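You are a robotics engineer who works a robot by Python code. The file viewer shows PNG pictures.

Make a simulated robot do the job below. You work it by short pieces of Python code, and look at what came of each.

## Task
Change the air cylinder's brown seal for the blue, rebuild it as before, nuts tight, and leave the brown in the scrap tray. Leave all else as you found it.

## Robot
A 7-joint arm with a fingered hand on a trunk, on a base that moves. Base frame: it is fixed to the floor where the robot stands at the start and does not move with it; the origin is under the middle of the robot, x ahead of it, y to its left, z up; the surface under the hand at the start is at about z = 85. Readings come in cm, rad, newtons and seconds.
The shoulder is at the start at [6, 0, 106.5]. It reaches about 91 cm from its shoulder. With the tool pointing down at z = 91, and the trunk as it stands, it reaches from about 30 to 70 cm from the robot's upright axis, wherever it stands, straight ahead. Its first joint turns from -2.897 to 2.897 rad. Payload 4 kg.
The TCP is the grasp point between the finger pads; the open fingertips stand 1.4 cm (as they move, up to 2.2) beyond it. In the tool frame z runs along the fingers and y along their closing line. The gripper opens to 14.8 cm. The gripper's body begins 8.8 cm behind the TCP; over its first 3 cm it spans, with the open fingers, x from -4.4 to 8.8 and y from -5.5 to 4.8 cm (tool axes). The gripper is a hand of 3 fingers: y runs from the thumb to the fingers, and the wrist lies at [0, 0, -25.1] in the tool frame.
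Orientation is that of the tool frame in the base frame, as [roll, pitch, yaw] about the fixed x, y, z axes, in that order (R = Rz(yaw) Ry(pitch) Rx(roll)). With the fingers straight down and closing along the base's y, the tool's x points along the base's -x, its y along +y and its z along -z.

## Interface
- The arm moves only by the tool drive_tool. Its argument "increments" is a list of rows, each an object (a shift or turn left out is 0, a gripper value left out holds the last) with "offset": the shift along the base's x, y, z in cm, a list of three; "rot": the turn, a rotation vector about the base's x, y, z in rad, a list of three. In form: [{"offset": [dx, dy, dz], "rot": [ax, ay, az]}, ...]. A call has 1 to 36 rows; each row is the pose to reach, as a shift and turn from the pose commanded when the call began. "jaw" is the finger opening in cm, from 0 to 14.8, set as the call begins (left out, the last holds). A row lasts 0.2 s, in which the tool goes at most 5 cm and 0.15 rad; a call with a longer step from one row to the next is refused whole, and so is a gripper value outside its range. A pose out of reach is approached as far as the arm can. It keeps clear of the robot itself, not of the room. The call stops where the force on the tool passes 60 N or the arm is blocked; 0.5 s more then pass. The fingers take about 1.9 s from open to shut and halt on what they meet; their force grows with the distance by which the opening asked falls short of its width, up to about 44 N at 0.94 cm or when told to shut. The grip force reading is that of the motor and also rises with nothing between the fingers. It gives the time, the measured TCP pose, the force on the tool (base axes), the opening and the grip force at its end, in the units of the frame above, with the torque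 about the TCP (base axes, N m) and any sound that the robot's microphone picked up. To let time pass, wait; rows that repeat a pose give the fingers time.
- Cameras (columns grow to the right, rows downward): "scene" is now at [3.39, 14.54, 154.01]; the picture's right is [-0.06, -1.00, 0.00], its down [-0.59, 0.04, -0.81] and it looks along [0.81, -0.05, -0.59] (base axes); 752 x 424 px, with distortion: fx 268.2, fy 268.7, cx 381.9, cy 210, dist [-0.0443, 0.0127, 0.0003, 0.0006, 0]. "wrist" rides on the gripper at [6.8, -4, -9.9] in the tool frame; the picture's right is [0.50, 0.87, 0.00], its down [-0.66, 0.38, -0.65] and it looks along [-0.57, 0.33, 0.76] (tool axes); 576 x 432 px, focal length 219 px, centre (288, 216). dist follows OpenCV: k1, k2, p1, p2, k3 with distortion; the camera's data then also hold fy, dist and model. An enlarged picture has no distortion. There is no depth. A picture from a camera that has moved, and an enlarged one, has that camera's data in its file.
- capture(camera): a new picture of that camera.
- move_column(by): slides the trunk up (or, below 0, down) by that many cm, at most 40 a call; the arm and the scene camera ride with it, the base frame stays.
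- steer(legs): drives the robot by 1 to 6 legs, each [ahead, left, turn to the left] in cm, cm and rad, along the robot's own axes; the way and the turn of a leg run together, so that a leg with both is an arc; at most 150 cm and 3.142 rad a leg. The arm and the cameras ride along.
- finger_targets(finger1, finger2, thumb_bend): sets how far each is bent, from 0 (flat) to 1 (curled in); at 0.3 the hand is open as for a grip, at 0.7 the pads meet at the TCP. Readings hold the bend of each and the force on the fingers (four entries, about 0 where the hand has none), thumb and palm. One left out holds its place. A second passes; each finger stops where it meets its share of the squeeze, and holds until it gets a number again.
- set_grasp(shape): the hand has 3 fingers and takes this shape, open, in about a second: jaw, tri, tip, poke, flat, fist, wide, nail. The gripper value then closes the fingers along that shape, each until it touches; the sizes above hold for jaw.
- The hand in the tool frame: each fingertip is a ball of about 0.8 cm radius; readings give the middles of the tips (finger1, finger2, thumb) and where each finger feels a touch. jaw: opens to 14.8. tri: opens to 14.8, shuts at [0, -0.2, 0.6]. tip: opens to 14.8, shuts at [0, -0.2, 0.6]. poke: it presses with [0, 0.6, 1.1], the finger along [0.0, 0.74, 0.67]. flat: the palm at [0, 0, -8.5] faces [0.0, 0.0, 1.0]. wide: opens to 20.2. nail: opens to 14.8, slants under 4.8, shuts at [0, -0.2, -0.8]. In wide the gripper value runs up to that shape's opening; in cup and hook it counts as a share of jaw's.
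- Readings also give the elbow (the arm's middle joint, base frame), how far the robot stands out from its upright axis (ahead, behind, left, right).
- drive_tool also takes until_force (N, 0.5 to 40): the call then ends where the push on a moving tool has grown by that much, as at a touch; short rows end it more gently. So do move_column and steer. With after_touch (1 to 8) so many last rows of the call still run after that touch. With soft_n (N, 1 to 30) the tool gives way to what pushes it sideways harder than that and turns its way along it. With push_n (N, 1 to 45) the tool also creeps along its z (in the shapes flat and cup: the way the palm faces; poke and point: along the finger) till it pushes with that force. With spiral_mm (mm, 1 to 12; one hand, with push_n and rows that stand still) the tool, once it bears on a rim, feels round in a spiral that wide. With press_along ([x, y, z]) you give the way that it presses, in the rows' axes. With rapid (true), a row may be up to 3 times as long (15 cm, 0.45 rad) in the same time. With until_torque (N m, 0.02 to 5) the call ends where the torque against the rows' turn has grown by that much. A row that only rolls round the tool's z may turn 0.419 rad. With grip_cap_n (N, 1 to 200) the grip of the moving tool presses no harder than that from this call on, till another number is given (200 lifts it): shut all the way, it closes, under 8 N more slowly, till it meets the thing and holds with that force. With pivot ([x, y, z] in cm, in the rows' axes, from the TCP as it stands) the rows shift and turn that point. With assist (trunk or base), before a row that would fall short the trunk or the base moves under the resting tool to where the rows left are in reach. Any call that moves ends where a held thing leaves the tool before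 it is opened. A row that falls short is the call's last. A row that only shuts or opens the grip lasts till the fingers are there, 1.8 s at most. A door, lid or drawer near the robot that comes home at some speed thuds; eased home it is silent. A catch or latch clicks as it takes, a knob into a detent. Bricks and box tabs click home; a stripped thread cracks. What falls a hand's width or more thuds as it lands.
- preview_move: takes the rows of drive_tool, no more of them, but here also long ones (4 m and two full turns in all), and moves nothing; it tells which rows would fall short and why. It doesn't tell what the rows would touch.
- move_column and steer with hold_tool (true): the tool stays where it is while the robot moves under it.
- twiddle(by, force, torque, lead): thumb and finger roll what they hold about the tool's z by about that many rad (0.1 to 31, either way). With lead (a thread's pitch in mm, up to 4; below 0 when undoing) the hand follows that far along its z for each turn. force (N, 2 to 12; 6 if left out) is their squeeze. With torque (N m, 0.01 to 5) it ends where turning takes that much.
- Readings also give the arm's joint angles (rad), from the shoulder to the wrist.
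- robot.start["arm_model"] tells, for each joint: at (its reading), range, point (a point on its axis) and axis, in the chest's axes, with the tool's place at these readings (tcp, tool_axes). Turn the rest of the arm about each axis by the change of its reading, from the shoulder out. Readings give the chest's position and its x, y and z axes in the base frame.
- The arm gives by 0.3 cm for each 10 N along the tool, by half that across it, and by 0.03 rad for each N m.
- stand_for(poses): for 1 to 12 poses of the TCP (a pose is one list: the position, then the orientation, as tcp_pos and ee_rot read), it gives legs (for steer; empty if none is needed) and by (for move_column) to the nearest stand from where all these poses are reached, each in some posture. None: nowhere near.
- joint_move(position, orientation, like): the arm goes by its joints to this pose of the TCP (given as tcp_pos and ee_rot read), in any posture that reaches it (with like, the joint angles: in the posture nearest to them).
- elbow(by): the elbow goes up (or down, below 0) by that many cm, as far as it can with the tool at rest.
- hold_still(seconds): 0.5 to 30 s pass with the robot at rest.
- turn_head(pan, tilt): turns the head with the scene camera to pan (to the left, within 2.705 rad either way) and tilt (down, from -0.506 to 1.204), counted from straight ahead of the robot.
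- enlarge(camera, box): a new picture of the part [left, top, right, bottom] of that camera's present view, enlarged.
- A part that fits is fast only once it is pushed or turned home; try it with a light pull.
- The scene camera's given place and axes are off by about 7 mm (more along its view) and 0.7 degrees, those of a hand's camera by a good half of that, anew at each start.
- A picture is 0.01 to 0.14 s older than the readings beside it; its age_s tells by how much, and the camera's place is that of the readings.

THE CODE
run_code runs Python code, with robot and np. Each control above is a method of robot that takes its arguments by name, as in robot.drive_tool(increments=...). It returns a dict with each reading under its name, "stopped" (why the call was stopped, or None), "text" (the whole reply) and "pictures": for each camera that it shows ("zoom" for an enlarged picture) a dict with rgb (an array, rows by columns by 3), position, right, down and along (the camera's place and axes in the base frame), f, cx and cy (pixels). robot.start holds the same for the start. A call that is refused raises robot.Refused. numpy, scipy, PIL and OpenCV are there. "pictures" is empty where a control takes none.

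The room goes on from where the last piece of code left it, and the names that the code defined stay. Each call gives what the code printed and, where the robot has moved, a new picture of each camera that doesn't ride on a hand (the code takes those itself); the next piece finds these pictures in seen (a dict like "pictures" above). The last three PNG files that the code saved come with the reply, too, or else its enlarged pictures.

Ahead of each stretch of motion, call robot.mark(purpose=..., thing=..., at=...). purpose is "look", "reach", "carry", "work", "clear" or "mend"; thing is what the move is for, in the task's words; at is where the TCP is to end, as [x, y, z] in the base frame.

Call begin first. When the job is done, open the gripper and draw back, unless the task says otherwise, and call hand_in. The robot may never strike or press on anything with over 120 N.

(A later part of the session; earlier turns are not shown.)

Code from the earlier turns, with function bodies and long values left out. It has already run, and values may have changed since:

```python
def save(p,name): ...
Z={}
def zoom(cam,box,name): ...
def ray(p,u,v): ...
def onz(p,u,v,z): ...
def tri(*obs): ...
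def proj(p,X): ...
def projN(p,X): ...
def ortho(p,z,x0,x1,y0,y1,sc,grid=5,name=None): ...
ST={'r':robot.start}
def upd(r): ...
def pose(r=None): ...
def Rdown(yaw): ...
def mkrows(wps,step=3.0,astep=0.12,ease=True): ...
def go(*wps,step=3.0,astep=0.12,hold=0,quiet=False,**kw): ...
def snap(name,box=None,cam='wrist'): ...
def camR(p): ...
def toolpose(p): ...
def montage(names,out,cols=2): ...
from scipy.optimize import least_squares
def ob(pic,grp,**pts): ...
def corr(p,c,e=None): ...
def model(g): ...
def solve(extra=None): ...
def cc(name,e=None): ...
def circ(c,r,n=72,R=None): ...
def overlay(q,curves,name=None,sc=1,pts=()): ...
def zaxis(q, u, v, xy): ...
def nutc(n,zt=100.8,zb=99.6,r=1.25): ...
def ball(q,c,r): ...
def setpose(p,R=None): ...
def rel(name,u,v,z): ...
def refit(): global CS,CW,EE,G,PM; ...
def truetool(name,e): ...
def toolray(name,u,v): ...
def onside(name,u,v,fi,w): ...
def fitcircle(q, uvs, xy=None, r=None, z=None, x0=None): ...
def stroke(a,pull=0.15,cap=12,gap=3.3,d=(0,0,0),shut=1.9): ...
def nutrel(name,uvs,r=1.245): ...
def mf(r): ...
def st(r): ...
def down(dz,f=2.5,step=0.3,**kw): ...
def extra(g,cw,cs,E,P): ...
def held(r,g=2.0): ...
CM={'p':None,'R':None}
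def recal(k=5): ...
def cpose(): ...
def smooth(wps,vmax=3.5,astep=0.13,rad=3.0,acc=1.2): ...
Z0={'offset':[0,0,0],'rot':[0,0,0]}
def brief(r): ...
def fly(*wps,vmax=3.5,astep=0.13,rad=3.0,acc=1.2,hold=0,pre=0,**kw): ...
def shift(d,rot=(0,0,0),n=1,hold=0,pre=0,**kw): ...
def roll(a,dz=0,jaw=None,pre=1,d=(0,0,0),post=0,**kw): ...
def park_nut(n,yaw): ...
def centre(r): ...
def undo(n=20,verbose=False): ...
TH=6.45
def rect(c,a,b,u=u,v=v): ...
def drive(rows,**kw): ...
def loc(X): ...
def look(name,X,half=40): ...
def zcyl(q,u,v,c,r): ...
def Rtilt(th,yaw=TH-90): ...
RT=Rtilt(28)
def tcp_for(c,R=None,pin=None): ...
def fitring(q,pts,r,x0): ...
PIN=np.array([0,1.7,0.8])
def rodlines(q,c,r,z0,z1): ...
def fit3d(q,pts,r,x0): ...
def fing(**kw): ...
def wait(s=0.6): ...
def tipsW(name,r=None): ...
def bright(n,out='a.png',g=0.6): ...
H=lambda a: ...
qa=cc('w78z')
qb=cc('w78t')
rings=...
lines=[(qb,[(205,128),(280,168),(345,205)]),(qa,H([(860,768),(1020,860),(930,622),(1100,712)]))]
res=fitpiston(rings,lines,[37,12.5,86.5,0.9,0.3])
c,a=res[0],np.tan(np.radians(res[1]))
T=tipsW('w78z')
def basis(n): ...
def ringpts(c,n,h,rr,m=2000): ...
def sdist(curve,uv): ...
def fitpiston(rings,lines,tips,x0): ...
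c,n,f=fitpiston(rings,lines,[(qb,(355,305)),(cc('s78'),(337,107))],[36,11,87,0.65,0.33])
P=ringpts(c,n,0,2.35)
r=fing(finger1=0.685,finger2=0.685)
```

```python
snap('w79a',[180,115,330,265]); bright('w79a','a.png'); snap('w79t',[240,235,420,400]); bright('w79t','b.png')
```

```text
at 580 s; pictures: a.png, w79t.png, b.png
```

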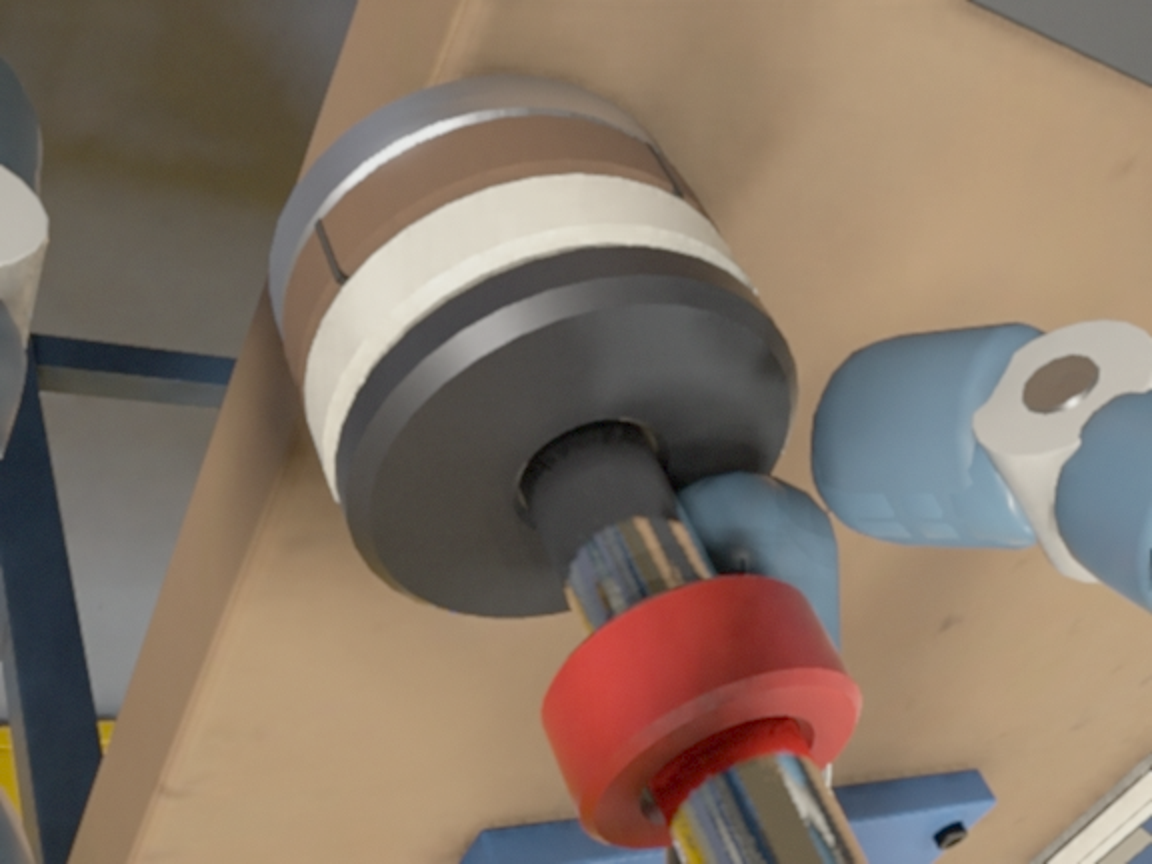

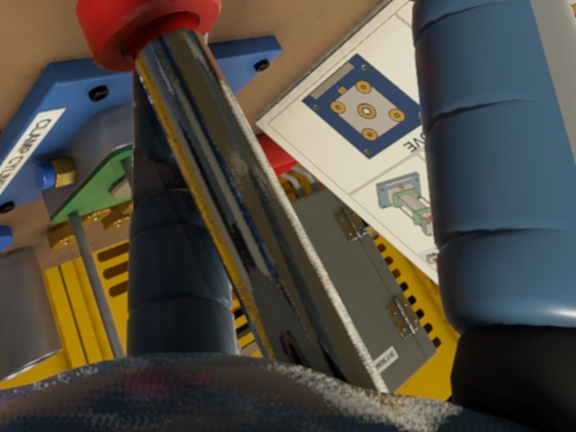

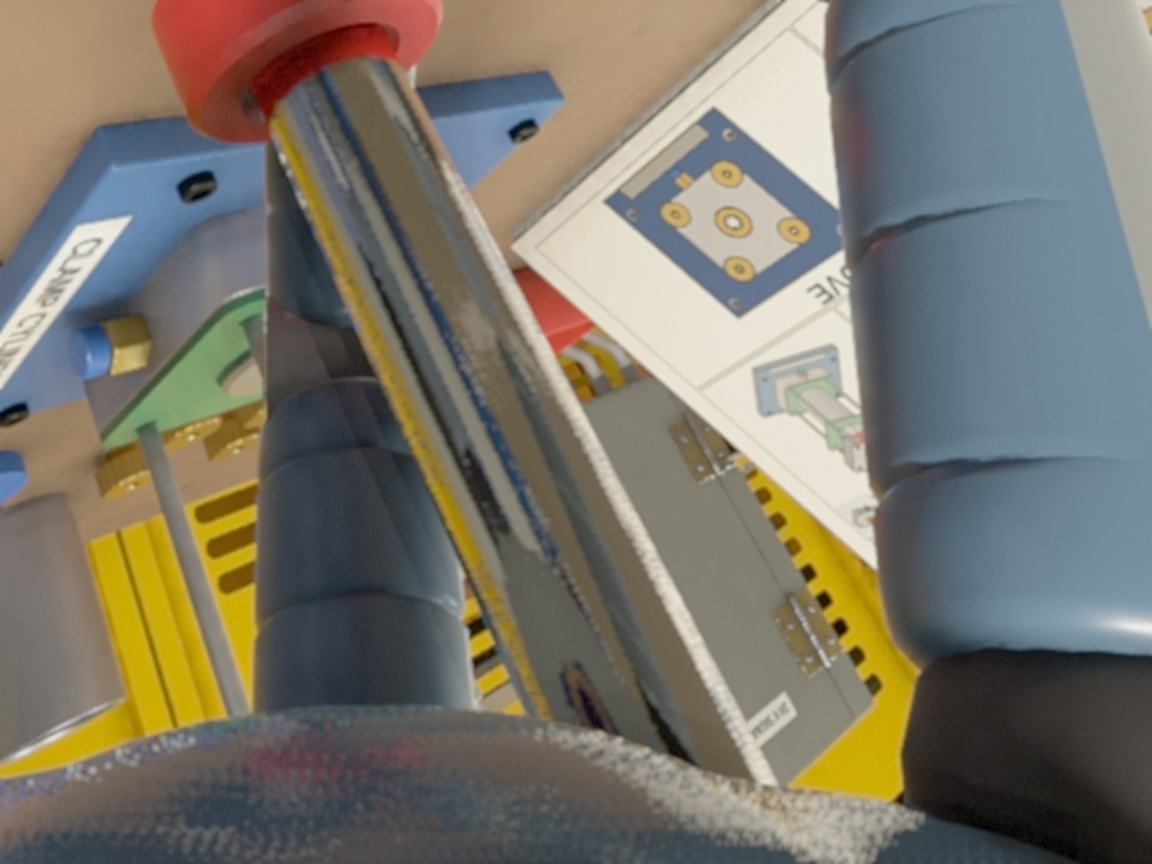

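```python
qa=cc('w79a'); qb=cc('w79t')
rings=[(qa,H([(268,270),(290,200),(370,115),(490,73),(580,88)]),0.1,2.42),
       (qa,H([(283,310),(318,218),(420,140),(530,115),(645,142)]),0.85,2.42),
       (qa,H([(305,390),(342,285),(450,205),(580,173),(680,197)]),1.78,2.42),
       (qa,H([(372,510),(420,400),(520,335),(650,304),(750,330),(788,400),(770,470),(520,617),(420,595)]),3.39,2.27)]
lines=[(qb,H([(272,125),(400,430),(525,712),(410,85),(560,365),(775,780)]))]
c,n,f=fitpiston(rings,lines,[],[36,12,85,0.0,0.0]); print(c,n,np.degrees(np.arccos(n[2])),f,'top',c+14*n)
T=tipsW('w79a'); pt,Rt_=toolpose(Z['w79a']); print(T,'tool',pt,'top in tool',Rt_.inv().apply(c+14*n-pt))
for t in T[:2]: d=t-c; print('along',d@n,'perp',d-(d@n)*n,np.linalg.norm(d-(d@n)*n))
print('edge',[np.round(onz(qa,u_/2,v_/2,85.0),2) for u_,v_ in [(458,0),(430,80),(275,480),(135,860)]],[np.round(onz(qa,u_/2,v_/2,85.0),2) for u_,v_ in [(468,0),(145,860)]])
overlay(qa,[ringpts(c,n,h,2.42,100) for h in (0.1,0.85,1.78,2.6,3.25)]+[ringpts(c,n,h,1.34,100) for h in (5.7,6.8)]+[ball(qa,t,0.8) for t in T[:2]],'a.png',sc=2)
```

```text
[36.19  11.638 85.119] [ 0.024 -0.024  0.999] 1.953992499276328 [-0.02 -0.04 -0.01  0.   -0.07  0.01  0.07  0.05  0.02  0.01 -0.    0.05  0.01  0.03  0.02 -0.11  0.   -0.03 -0.03 -0.04 -0.03  0.01  0.05 -0.03 -0.03  0.02
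  0.01 -0.02  0.01  0.01] top [36.522 11.296 99.111]
[[38.021 13.578 89.976]
 [37.601 11.599 89.539]
 [30.769 11.286 85.471]] tool [37.763 12.06  89.92 ] top in tool [-0.599  3.283 -8.688]
along 4.84946992053103 perp [1.716 2.059 0.01 ] 2.6798838868119095
along 4.451043584627735 perp [ 1.305  0.07  -0.029] 1.3070063917526937
edge [array([34.54, 14.18, 85.  ]), array([34.67, 13.33, 85.  ]), array([35.3 ,  7.66, 85.  ]), array([36.41, -1.3 , 85.  ])] [array([34.63, 14.22, 85.  ]), array([36.58, -1.32, 85.  ])]
at 580 s; pictures: a.png
```

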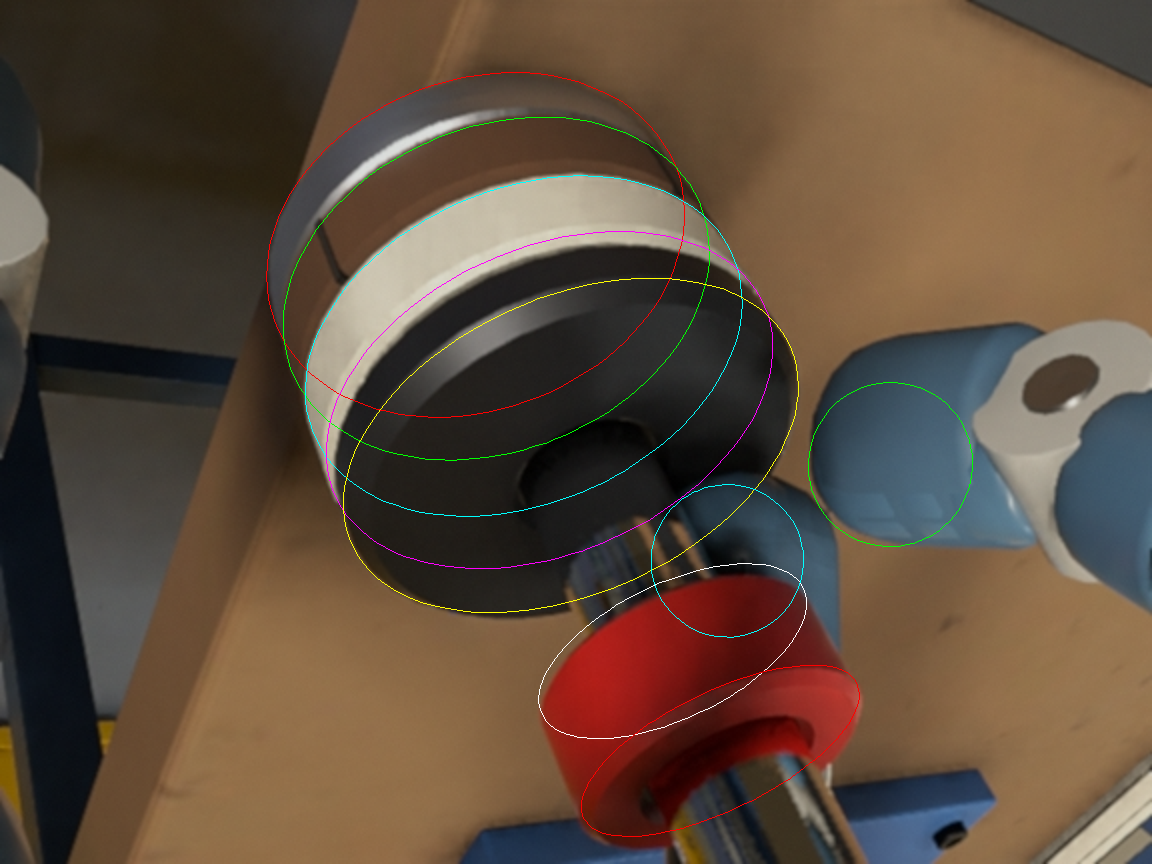

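```python
CM['p']=np.array([37.62,12.24,89.65])
r=fing(finger1=0.50,finger2=0.50); r=wait(0.8); print(r['tcp_pos'],r['ft_force'],r['torque'],r['text'].split('\n')[-1])
snap('w80a',[180,115,330,265]); snap('w80')
```

```text
[0.5, 0.5, 0.32] [[3.87, 2.22, 0.54], [-3.92, 2.11, 0.6], [0.01, -8.31, 0.5]] [0.0, 0.0, 0.1, 0.0, 0.0, 4.9] None [-0.02 -0.11  6.19]
[0.5, 0.5, 0.32] [[3.87, 2.22, 0.54], [-3.92, 2.11, 0.6], [0.01, -8.31, 0.5]] [0.0, 0.0, 0.0, 0.0, 0.1, 4.8] None [-1.07  0.27  5.  ]
[37.49, 12.31, 89.75] [-1.0, 0.0, 4.9] [-0.05, 0.01, 0.01] head pan, tilt: [-0.059, 0.632]
at 582 s; pictures: scene, w80a.png, w80.png
```

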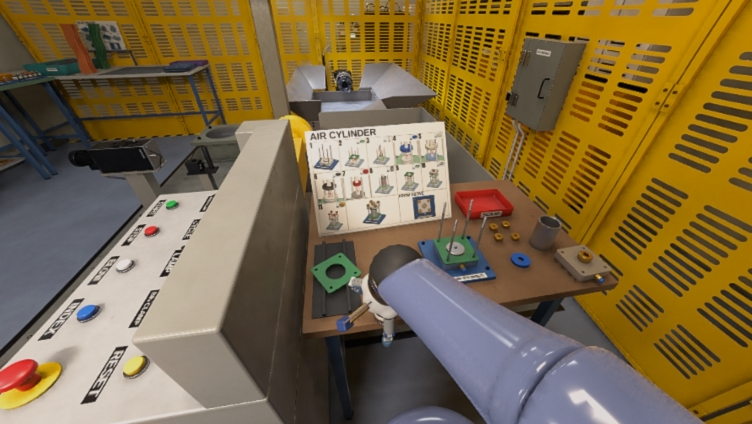

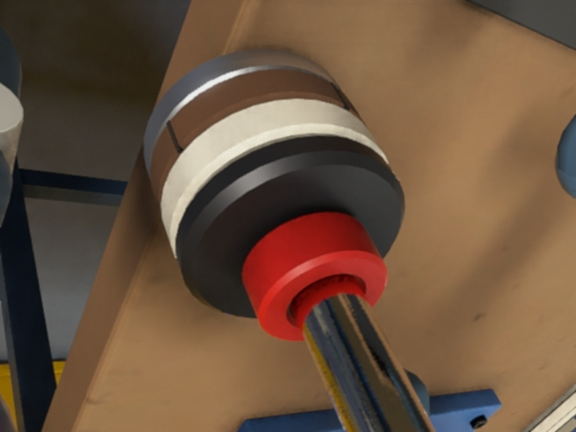

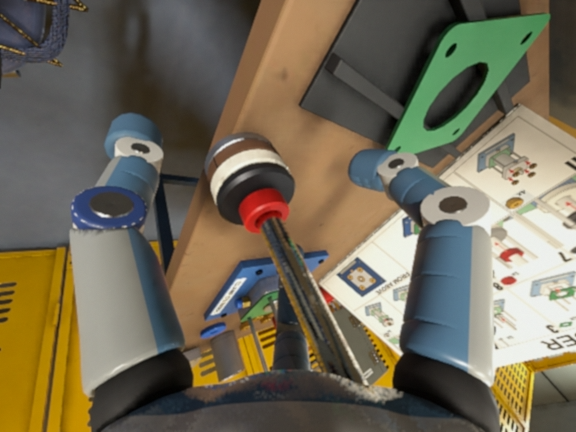

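```python
rows=[{'offset':[0,0,z]} for z in (0.1,0.25,0.45,0.8,1.3,2.0)]; rows+=[rows[-1]]*2
r=drive(rows); brief(r)
snap('w81a',[180,105,330,255]); snap('w81')
```

```text
t 584.1 pos [37.64, 12.3, 91.75] cmd [37.62 12.24 91.65] rot [2.644, -0.001, 1.683] F [0.0, -0.2, 0.1] [-0.23 -0.31  0.3 ] gap 9.73 [0.0, 0.1, 0.0, 0.1, 0.1, 0.0] stop
at 584 s; pictures: scene, w81a.png, w81.png
```

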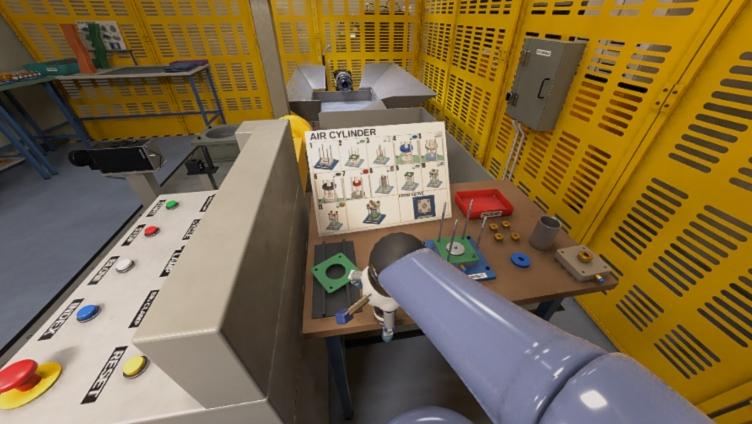

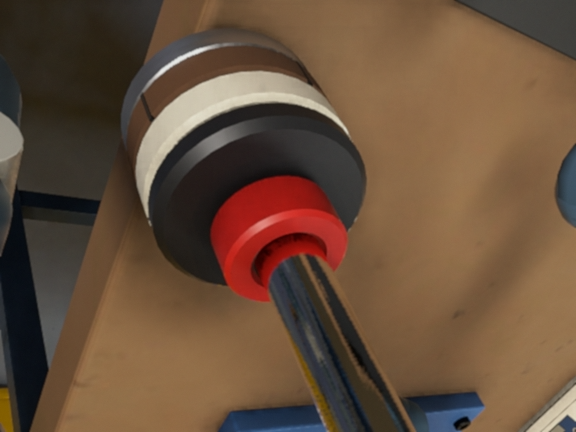

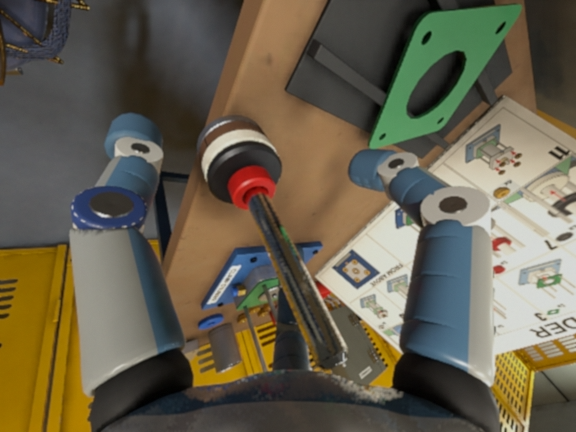

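```python
_brief=brief
def brief(r):
    _brief(r)
    for l in r['text'].split('\n'):
        if l.startswith('heard') or l.startswith('out of reach'): print('   ##',l)
def fing(**kw):
    r=upd(robot.finger_targets(**kw)); print(r['bend'],r['fingertips'],r['finger forces'],r.get('touch'),mf(r),r['ft_force'],[l for l in r['text'].split('\n') if l.startswith('heard')]); return r
def wait(s=0.6):
    r=upd(robot.hold_still(seconds=s)); print(r['bend'],r['fingertips'],r['finger forces'],r.get('touch'),mf(r),[l for l in r['text'].split('\n') if l.startswith('heard')]); return r
robot.mark(purpose='mend',thing='piston',at=[36.2,11.6,98.4])
RV=Rdown(TH-90)
r=fly([37.6,12.2,100.0],([36.2,11.6,102.5],RV),vmax=2.2,rad=2,hold=1)
r=shift([0,0,-1.0],n=2,jaw=4.2,hold=4); print(r['fingertips'])
snap('w82'); snap('w82n',[235,135,345,225]); snap('s82',[335,250,415,330],'scene')
```

```text
t 586.4 pos [36.16, 11.6, 102.48] cmd [ 36.2  11.6 102.5] rot [3.128, -0.001, 1.687] F [-0.2, -0.6, -0.9] None gap 9.73 [0.1, 0.1, 0.0, 0.0, 0.0, 0.0] stop 
t 588.0 pos [36.28, 11.62, 101.45] cmd [ 36.2  11.6 101.5] rot [3.135, -0.001, 1.684] F [1.2, -0.2, 0.2] [ 0.07  0.18 -0.03] gap 4.21 [0.0, 0.0, 0.0, 0.0, 0.0, 0.0] stop 
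[[2.15, 1.2, 0.53], [-2.08, 1.21, 0.39], [0.07, -2.87, 0.48]]
at 588 s; pictures: scene, w82.png, w82n.png, s82.png
```

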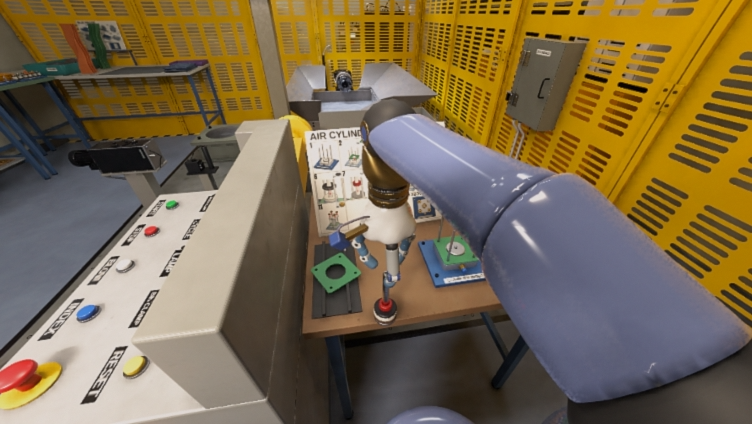

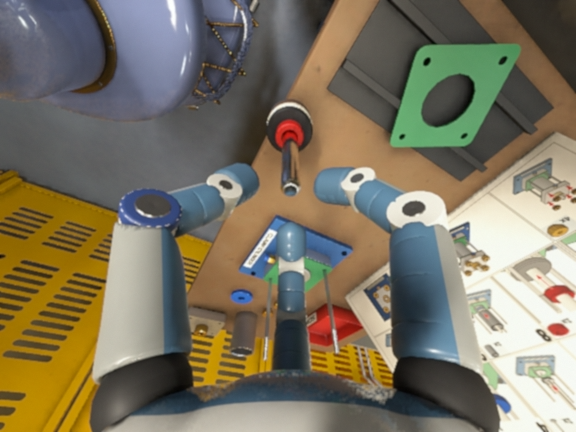

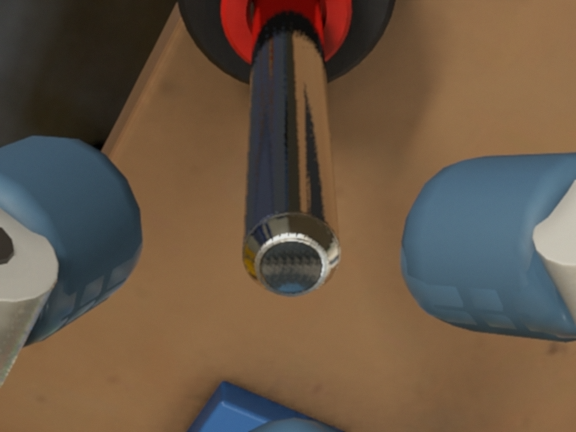

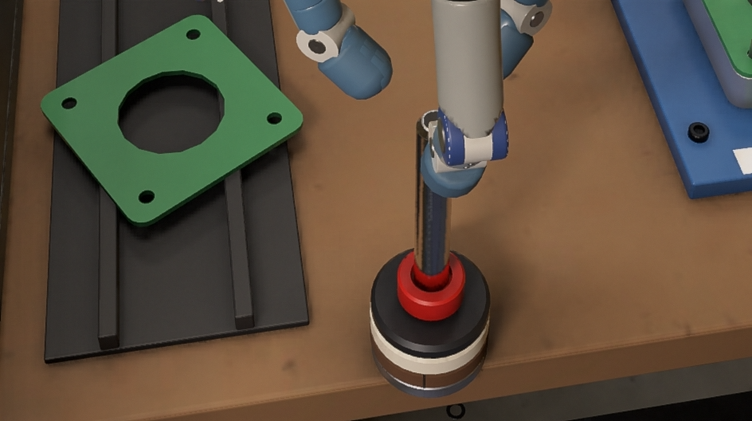

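```python
import inspect
p=snap('w83'); s=snap('s83',cam='scene')
print(rel('w82n',291,265,99.0))
z=look('w83z',[36.2,11.6,99.0],half=48)
print(pose())
```

```text
(array([36.363, 11.201, 99.   ]), array([ 0.129, -0.094, -2.527]))
(array([ 36.28,  11.62, 101.45]), Rotation.from_matrix(array([[-0.113,  0.994,  0.006],
                            [ 0.994,  0.113,  0.002],
                            [ 0.001,  0.007, -1.   ]])))
at 588 s; pictures: w83.png, s83.png, w83z.png
```

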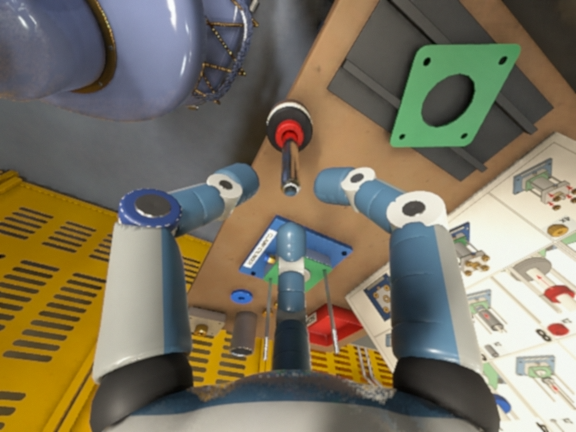

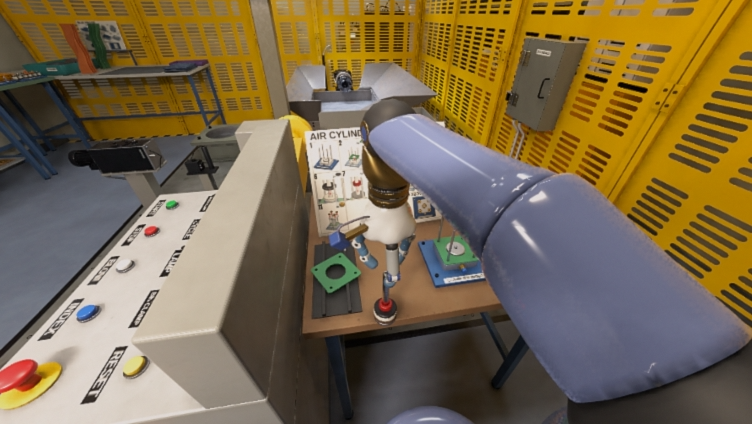

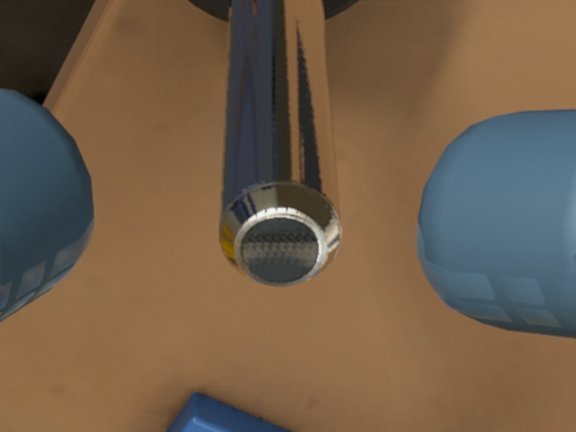

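```python
X,o=rel('w83z',281,249,99.0); print(X,o)
p,_=pose(); tgt=np.array([CM['p'][0]+o[0]+0.08+0.05,CM['p'][1]+o[1]+0.02,98.3]); print(tgt)
robot.mark(purpose='reach',thing='piston',at=list(map(float,tgt)))
r=fly(tgt,jaw=2.6,vmax=1.5,hold=1,until_force=4); st(r)
z=look('w84z',[36.3,11.5,99.0],half=48)
```

```text
[36.389 11.19  99.   ] [ 0.155 -0.105 -2.527]
[36.485 11.515 98.3  ]
t 589.7 pos [36.56, 11.61, 99.43] cmd [36.38 11.55 99.44] rot [3.135, -0.001, 1.684] F [0.0, -0.5, 0.1] None gap 2.6 [0.0, 0.0, 0.1, 0.0, 0.1, 0.0] stop stopped in row 4: the force on the tool changed by as much as was aske
mean None tips [[1.89, 1.07, 0.68], [-1.88, 0.98, 0.61], [0.02, -2.11, 0.63]] touch None
at 590 s; pictures: scene, w84z.png
```

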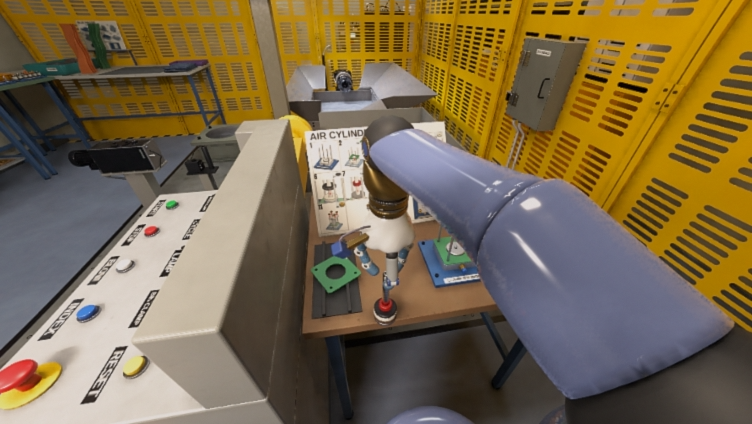

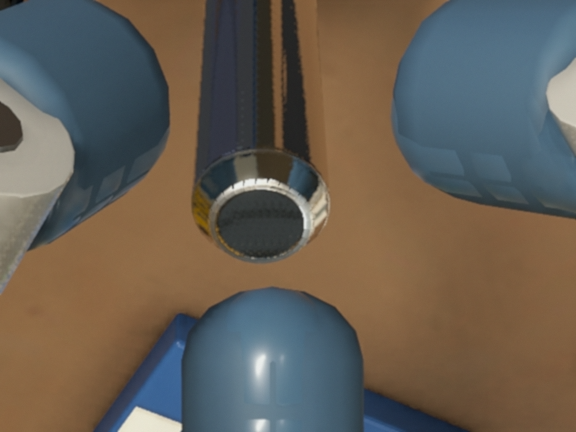

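```python
print(r['text'])
X,o=rel('w84z',260,223,99.0); print(X,o)
p=snap('w84')
```

```text
time: 589.7
tcp_pos: [36.56, 11.61, 99.43]
ee_rot: [3.135, -0.001, 1.684]
ft_force: [0.0, -0.5, 0.1]
torque: [0.0, -0.04, -0.03]
finger_gap: 2.6
finger_force: 0.1
shape: tip
bend: [0.63, 0.63, 0.63]
finger forces: [0.0, 0.0, 0.1, 0.0, 0.1, 0.0]
fingertips: [[1.89, 1.07, 0.68], [-1.88, 0.98, 0.61], [0.02, -2.11, 0.63]]
joint angles: [-0.119, -0.115, 0.216, 1.798, 0.026, 1.449, 0.218]
elbow: [5.68, 0.97, 124.49]
joints allow a turn about the tool's z of: [2.793, -3.142]
trunk travel left (down, up): [-34.2, 24.8]
robot x, y, heading: [-0.09, 0.24, -0.003]
stands out: [41.4, 28.5, 32.8, 26.1]
chest position: [-0.01, 0.02, 90.61]
chest axes: [[1.0, 0.0, 0.0], [0.0, 1.0, -0.0001], [0.0, 0.0001, 1.0]]
head pan, tilt: [-0.059, 0.632]
stopped in row 4: the force on the tool changed by as much as was asked; the commanded pose now lies on the row's line, as far along as the tool got
[36.158 11.268 99.   ] [-0.142  0.011 -0.365]
at 590 s; pictures: w84.png
```

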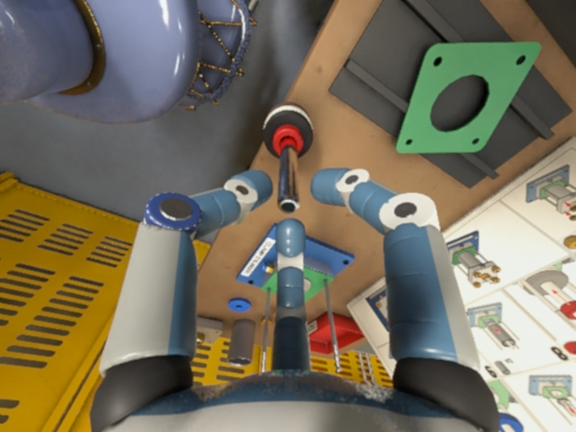

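```python
r=shift([0,0,-1.12],n=2,hold=1); st(r)
r=shift([0,0,0],jaw=0,grip_cap_n=16,hold=2); st(r); print(centre(r))
z=look('w85z',[36.3,11.5,99.0],half=60)
```

```text
t 590.5 pos [36.28, 11.51, 98.11] cmd [36.38 11.55 98.32] rot [3.137, 0.0, 1.687] F [0.2, -0.2, 0.2] None gap 2.57 [0.1, 0.0, 0.0, 0.0, 0.1, 0.0] stop 
mean None tips [[1.92, 1.01, 0.56], [-1.83, 1.12, 0.63], [0.02, -2.11, 0.63]] touch None
t 591.9 pos [36.26, 11.49, 98.11] cmd [36.38 11.55 98.32] rot [3.137, 0.0, 1.687] F [0.0, 0.3, -0.4] [-0.28 -0.53  0.08] gap 0.89 [8.1, 10.9, 0.0, 0.1, 11.0, 0.1] stop 
mean [-0.28 -0.53  0.08] tips [[0.97, 0.59, 0.46], [-0.95, 0.67, 0.61], [-0.05, -1.21, 0.56]] touch [[0.58, 0.28, 0.5], [-0.57, 0.34, 0.58], [-0.08, -0.7, 0.63]]
[-0.031 -0.017  0.   ]
at 592 s; pictures: scene, w85z.png
```

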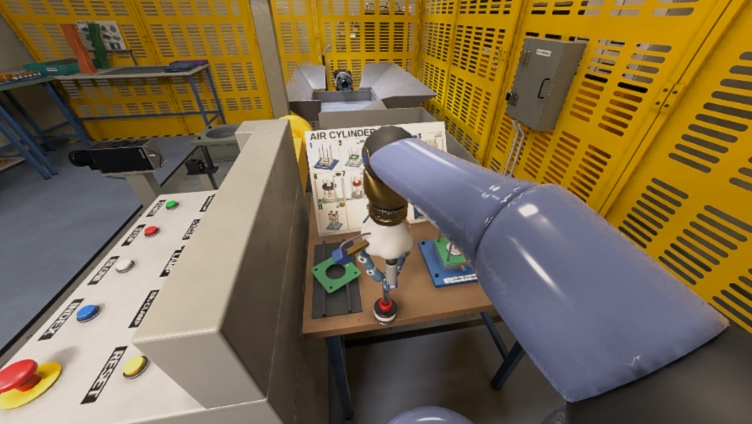

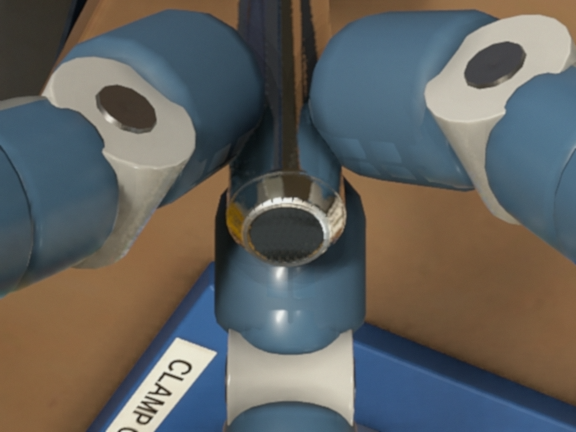

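```python
robot.mark(purpose='carry',thing='piston',at=[41.8,12,98.2])
r=fly([36.4,11.55,99.9],[41.85,12.0,99.9],[41.85,12.0,98.9],rad=1.0,vmax=1.6,acc=0.7,hold=2); st(r)
if held(r,0.5):
    r=shift([0,0,-0.72],n=4,hold=3); st(r)
p=snap('w86')
```

```text
t 593.8 pos [41.85, 12.1, 98.49] cmd [41.85 12.   98.9 ] rot [3.137, 0.0, 1.687] F [-1.0, 0.4, -3.7] [-0.25  0.12 -4.36] gap 0.85 [12.0, 15.7, 0.0, 0.0, 15.5, 0.0] stop 
mean [-0.25  0.12 -4.36] tips [[0.97, 0.59, 0.46], [-0.95, 0.67, 0.61], [-0.05, -1.21, 0.56]] touch [[0.6, 0.34, 0.42], [-0.59, 0.24, 0.55], [-0.07, -0.63, 0.57]]
t 595.3 pos [41.97, 11.99, 98.19] cmd [41.85 12.   98.18] rot [3.135, -0.003, 1.685] F [-0.1, 1.4, 1.1] [0.07 0.43 0.38] gap 0.86 [13.0, 16.2, 0.0, 0.0, 16.4, 0.0] stop 
mean [0.07 0.43 0.38] tips [[0.97, 0.59, 0.46], [-0.95, 0.67, 0.61], [-0.05, -1.21, 0.56]] touch [[0.52, 0.34, 0.47], [-0.66, 0.37, 0.62], [-0.09, -0.75, 0.5]]
at 595 s; pictures: scene, w86.png
```

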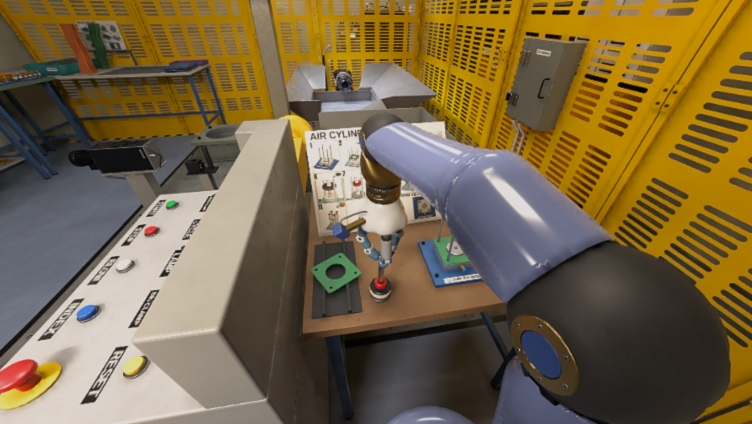

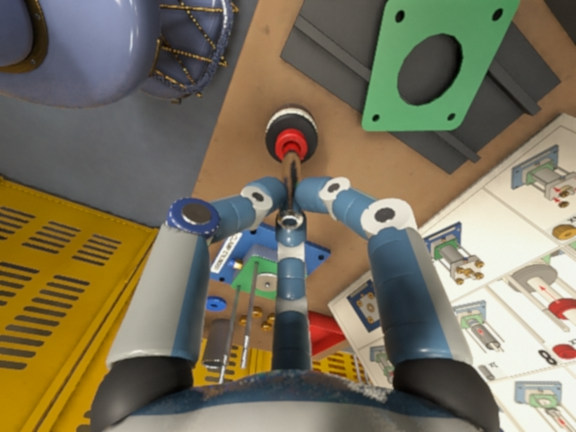

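```python
s=snap('s86',[340,225,500,345],cam='scene')
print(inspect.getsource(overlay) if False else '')
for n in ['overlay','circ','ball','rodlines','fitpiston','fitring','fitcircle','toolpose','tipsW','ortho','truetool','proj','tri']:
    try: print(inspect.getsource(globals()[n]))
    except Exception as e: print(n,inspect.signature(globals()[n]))
```

```text
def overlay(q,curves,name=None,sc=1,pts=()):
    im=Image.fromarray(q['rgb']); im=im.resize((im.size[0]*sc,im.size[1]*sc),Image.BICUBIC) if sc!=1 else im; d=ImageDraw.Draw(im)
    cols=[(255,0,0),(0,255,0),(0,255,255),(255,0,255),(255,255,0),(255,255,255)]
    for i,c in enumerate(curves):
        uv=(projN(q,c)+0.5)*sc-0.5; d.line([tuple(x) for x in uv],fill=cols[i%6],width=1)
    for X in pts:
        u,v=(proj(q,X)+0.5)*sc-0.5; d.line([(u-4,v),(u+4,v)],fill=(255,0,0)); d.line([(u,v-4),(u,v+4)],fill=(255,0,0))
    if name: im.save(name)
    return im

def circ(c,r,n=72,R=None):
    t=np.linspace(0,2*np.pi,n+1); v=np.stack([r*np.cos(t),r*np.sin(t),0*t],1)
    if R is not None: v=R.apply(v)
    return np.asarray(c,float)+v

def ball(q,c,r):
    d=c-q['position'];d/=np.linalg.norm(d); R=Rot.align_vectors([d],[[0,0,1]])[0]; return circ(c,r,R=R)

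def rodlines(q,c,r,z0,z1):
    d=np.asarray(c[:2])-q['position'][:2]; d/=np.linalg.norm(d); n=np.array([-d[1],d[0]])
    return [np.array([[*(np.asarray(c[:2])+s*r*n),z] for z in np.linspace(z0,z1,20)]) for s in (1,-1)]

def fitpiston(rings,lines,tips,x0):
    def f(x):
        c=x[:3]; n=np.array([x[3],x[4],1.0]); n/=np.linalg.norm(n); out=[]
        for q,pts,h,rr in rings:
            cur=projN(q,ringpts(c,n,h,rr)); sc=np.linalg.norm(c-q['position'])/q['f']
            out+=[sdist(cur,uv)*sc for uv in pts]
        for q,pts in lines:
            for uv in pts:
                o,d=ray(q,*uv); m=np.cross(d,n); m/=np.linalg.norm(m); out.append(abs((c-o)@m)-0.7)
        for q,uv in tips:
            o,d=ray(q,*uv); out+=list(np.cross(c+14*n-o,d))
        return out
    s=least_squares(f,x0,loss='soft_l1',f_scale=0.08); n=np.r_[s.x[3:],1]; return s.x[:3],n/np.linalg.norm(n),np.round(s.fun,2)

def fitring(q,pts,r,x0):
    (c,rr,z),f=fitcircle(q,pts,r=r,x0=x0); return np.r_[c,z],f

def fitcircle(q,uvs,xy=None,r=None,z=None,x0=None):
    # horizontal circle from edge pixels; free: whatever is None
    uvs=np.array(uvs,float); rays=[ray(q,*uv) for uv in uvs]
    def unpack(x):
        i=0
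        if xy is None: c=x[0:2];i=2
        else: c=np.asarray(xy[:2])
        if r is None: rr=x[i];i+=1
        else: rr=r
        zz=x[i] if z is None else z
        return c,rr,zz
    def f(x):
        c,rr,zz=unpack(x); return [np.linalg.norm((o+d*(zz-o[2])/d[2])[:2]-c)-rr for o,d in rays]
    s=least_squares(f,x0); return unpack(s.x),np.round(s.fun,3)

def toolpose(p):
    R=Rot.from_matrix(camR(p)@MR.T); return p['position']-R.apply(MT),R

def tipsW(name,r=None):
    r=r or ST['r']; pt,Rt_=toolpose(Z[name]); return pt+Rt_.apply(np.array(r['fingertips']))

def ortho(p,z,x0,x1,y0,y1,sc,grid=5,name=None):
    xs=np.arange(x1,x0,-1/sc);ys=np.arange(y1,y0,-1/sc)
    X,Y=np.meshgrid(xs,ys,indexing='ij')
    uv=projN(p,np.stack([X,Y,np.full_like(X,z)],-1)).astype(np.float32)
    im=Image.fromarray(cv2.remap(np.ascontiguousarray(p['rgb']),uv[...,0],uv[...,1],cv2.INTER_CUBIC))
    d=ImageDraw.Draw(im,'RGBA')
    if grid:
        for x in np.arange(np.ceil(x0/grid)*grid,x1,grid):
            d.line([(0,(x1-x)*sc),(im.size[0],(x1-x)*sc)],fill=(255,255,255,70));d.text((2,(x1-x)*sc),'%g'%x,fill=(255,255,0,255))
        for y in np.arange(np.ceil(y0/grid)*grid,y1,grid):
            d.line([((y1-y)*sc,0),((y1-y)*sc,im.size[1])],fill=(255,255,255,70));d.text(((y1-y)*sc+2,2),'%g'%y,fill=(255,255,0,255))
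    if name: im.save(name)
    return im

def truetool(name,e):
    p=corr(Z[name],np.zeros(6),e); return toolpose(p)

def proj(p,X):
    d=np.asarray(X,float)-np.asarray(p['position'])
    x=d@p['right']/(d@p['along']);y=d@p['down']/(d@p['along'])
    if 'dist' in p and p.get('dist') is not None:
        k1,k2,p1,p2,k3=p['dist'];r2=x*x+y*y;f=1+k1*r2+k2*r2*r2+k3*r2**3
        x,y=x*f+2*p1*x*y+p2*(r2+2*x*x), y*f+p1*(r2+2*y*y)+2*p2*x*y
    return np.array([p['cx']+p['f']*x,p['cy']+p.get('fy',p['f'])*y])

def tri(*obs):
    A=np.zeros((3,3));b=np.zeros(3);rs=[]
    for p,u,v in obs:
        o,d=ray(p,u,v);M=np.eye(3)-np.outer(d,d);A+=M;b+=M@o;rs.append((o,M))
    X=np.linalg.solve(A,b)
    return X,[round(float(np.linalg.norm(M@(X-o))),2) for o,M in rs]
at 595 s; pictures: s86.png
```

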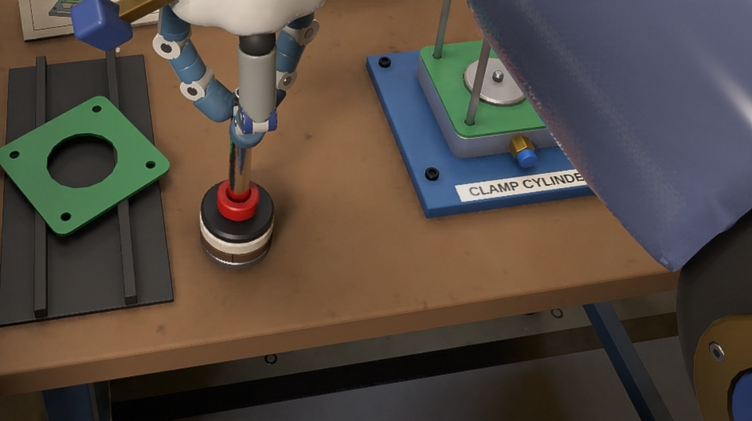

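```python
q=cc('s86')
for nm,uv,z in [('plate NL bottom',(427,218),85),('plate NL top',(425,211),86),('edge',(200,336),85),('edge',(400,313),85),('edge',(600,278),85),('mat NR',(174,301),85),('flange front',(237,267),85)]:
    print(nm,onz(q,*uv,z))
ortho(q,85,32,52,-8,22,24,name='o.png')
def prev(p,R):
    p0,R0=cpose(); return robot.preview_move(increments=[{'offset':list(map(float,np.array(p)-p0)),'rot':list(map(float,(R*R0.inv()).as_rotvec()))}])['text']
print(PIN,RT.as_matrix())
for c in ([41.9,12,86.25],[41.9,12,101],[41.5,3.5,101],[41.5,3.5,85.8]):
    print(c,prev(tcp_for(c),RT))
```

```text
plate NL bottom [43.023 -1.178 85.   ]
plate NL top [42.862 -0.875 86.   ]
edge [35.019 14.828 85.   ]
edge [35.914  2.119 85.   ]
edge [ 37.722 -11.528  85.   ]
mat NR [37.515 16.444 85.   ]
flange front [39.799 12.279 85.   ]
[0.  1.7 0.8] [[-0.112  0.877  0.466]
 [ 0.994  0.099  0.053]
 [ 0.     0.469 -0.883]]
[41.9, 12, 86.25] every row is in reach
fingertips at the last pose, as now bent (base frame): [[40.7, 12.9, 85.8], [41.0, 10.9, 85.7], [39.3, 11.7, 84.8]]
[41.9, 12, 101] every row is in reach
fingertips at the last pose, as now bent (base frame): [[40.7, 12.9, 100.5], [41.0, 10.9, 100.4], [39.3, 11.7, 99.6]]
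[41.5, 3.5, 101] every row is in reach
fingertips at the last pose, as now bent (base frame): [[40.3, 4.4, 100.5], [40.6, 2.4, 100.4], [38.9, 3.2, 99.6]]
[41.5, 3.5, 85.8] every row is in reach
fingertips at the last pose, as now bent (base frame): [[40.3, 4.4, 85.3], [40.6, 2.4, 85.2], [38.9, 3.2, 84.4]]
at 595 s; pictures: scene, o.png
```

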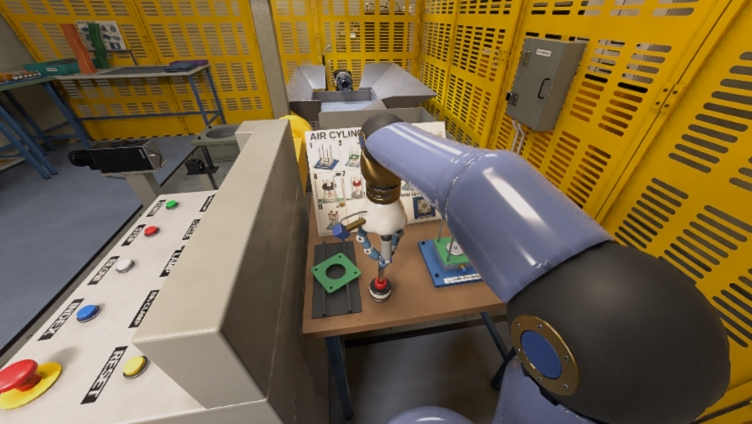

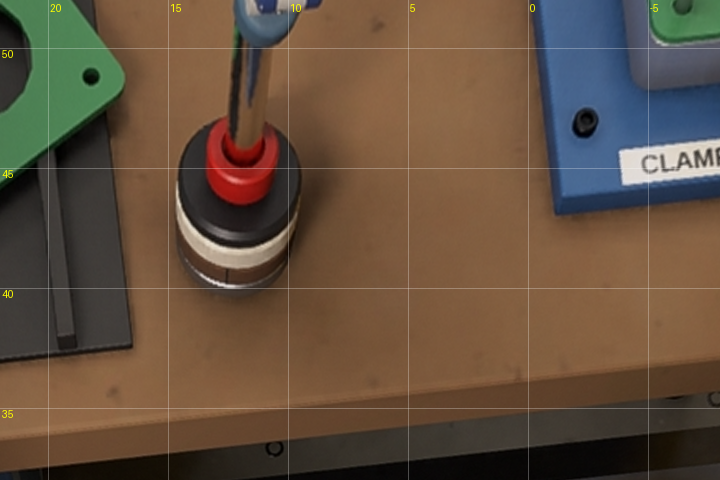

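```python
PC=np.array([41.93,12.02])
t=tcp_for([PC[0]-0.1,PC[1],92.5])
robot.mark(purpose='reach',thing='brown seal',at=list(map(float,tcp_for([PC[0],PC[1],86.3]))))
mid=tcp_for([PC[0]-0.2,PC[1],96.3])
r=fly((mid,RT),(t,RT),jaw=6.0,pre=2,vmax=2.5,rad=2.0); 
r=fing(finger1=0.52,finger2=0.52,thumb_bend=0.3)
p=snap('w87'); z=look('w87z',[PC[0],PC[1],87],half=60)
```

```text
t 599.2 pos [40.04, 11.79, 92.15] cmd [39.97 11.81 92.41] rot [2.647, 0.0, 1.682] F [0.1, 0.8, 0.2] None gap 5.95 [0.1, 0.1, 0.0, 0.1, 0.0, 0.1] stop 
[0.52, 0.52, 0.48] [[3.53, 2.01, 0.52], [-3.62, 2.07, 0.62], [0.01, -6.4, 0.91]] [0.0, 0.0, 0.1, 0.0, 0.0, 0.0] None [0.02 0.14 0.04] [-0.1, 1.1, 0.8] []
at 600 s; pictures: scene, w87.png, w87z.png
```

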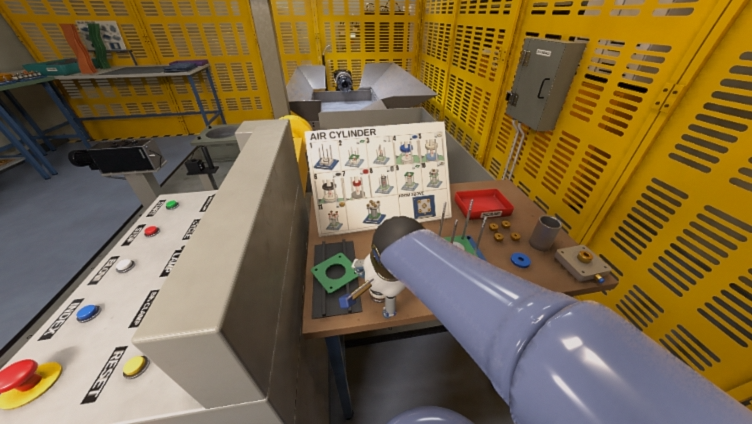

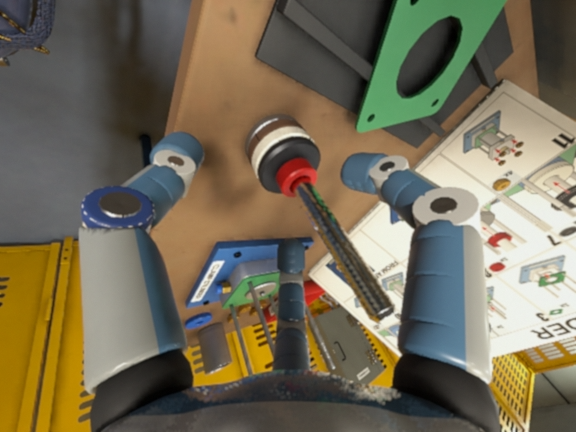

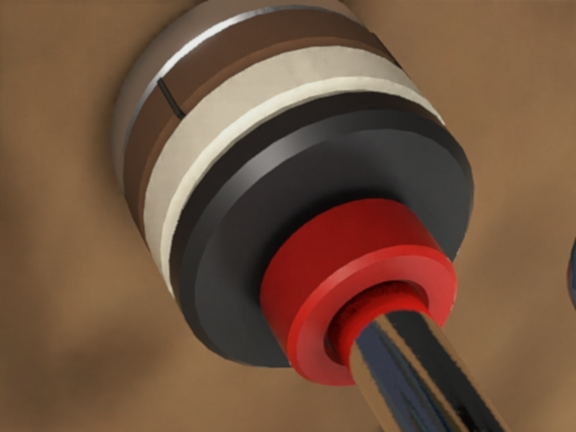

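```python
z=look('w87y',[PC[0],PC[1],87],half=52); p=snap('w87')
q=cc('w87y'); print(toolpose(q),toolpose(Z['w87y']),pose())
def pmodel(c,q):
    return [circ([*c,85.0],2.42),circ([*c,85.8],2.42),circ([*c,86.7],2.42),circ([*c,87.6],2.42),circ([*c,88.39],2.42),circ([*c,89.6],1.34)]+rodlines(q,c,0.7,89.6,99)
c0=toolpose(Z['w86'])[0][:2]; print(c0)
overlay(q,pmodel(c0,q),'a.png',sc=2)
q2=cc('w87'); overlay(q2,pmodel(c0,q2),'b.png',sc=2)
```

```text
(array([39.836, 11.822, 91.966]), Rotation.from_matrix(array([[-0.104,  0.88 ,  0.464],
                            [ 0.995,  0.091,  0.05 ],
                            [ 0.001,  0.467, -0.885]]))) (array([40.097, 11.734, 92.125]), Rotation.from_matrix(array([[-0.113,  0.876,  0.469],
                            [ 0.994,  0.1  ,  0.054],
                            [ 0.   ,  0.472, -0.881]]))) (array([40.03, 11.78, 92.18]), Rotation.from_matrix(array([[-0.111,  0.875,  0.472],
                            [ 0.994,  0.098,  0.053],
                            [ 0.   ,  0.475, -0.88 ]])))
[41.847 11.818]
at 600 s; pictures: w87.png, a.png, b.png
```

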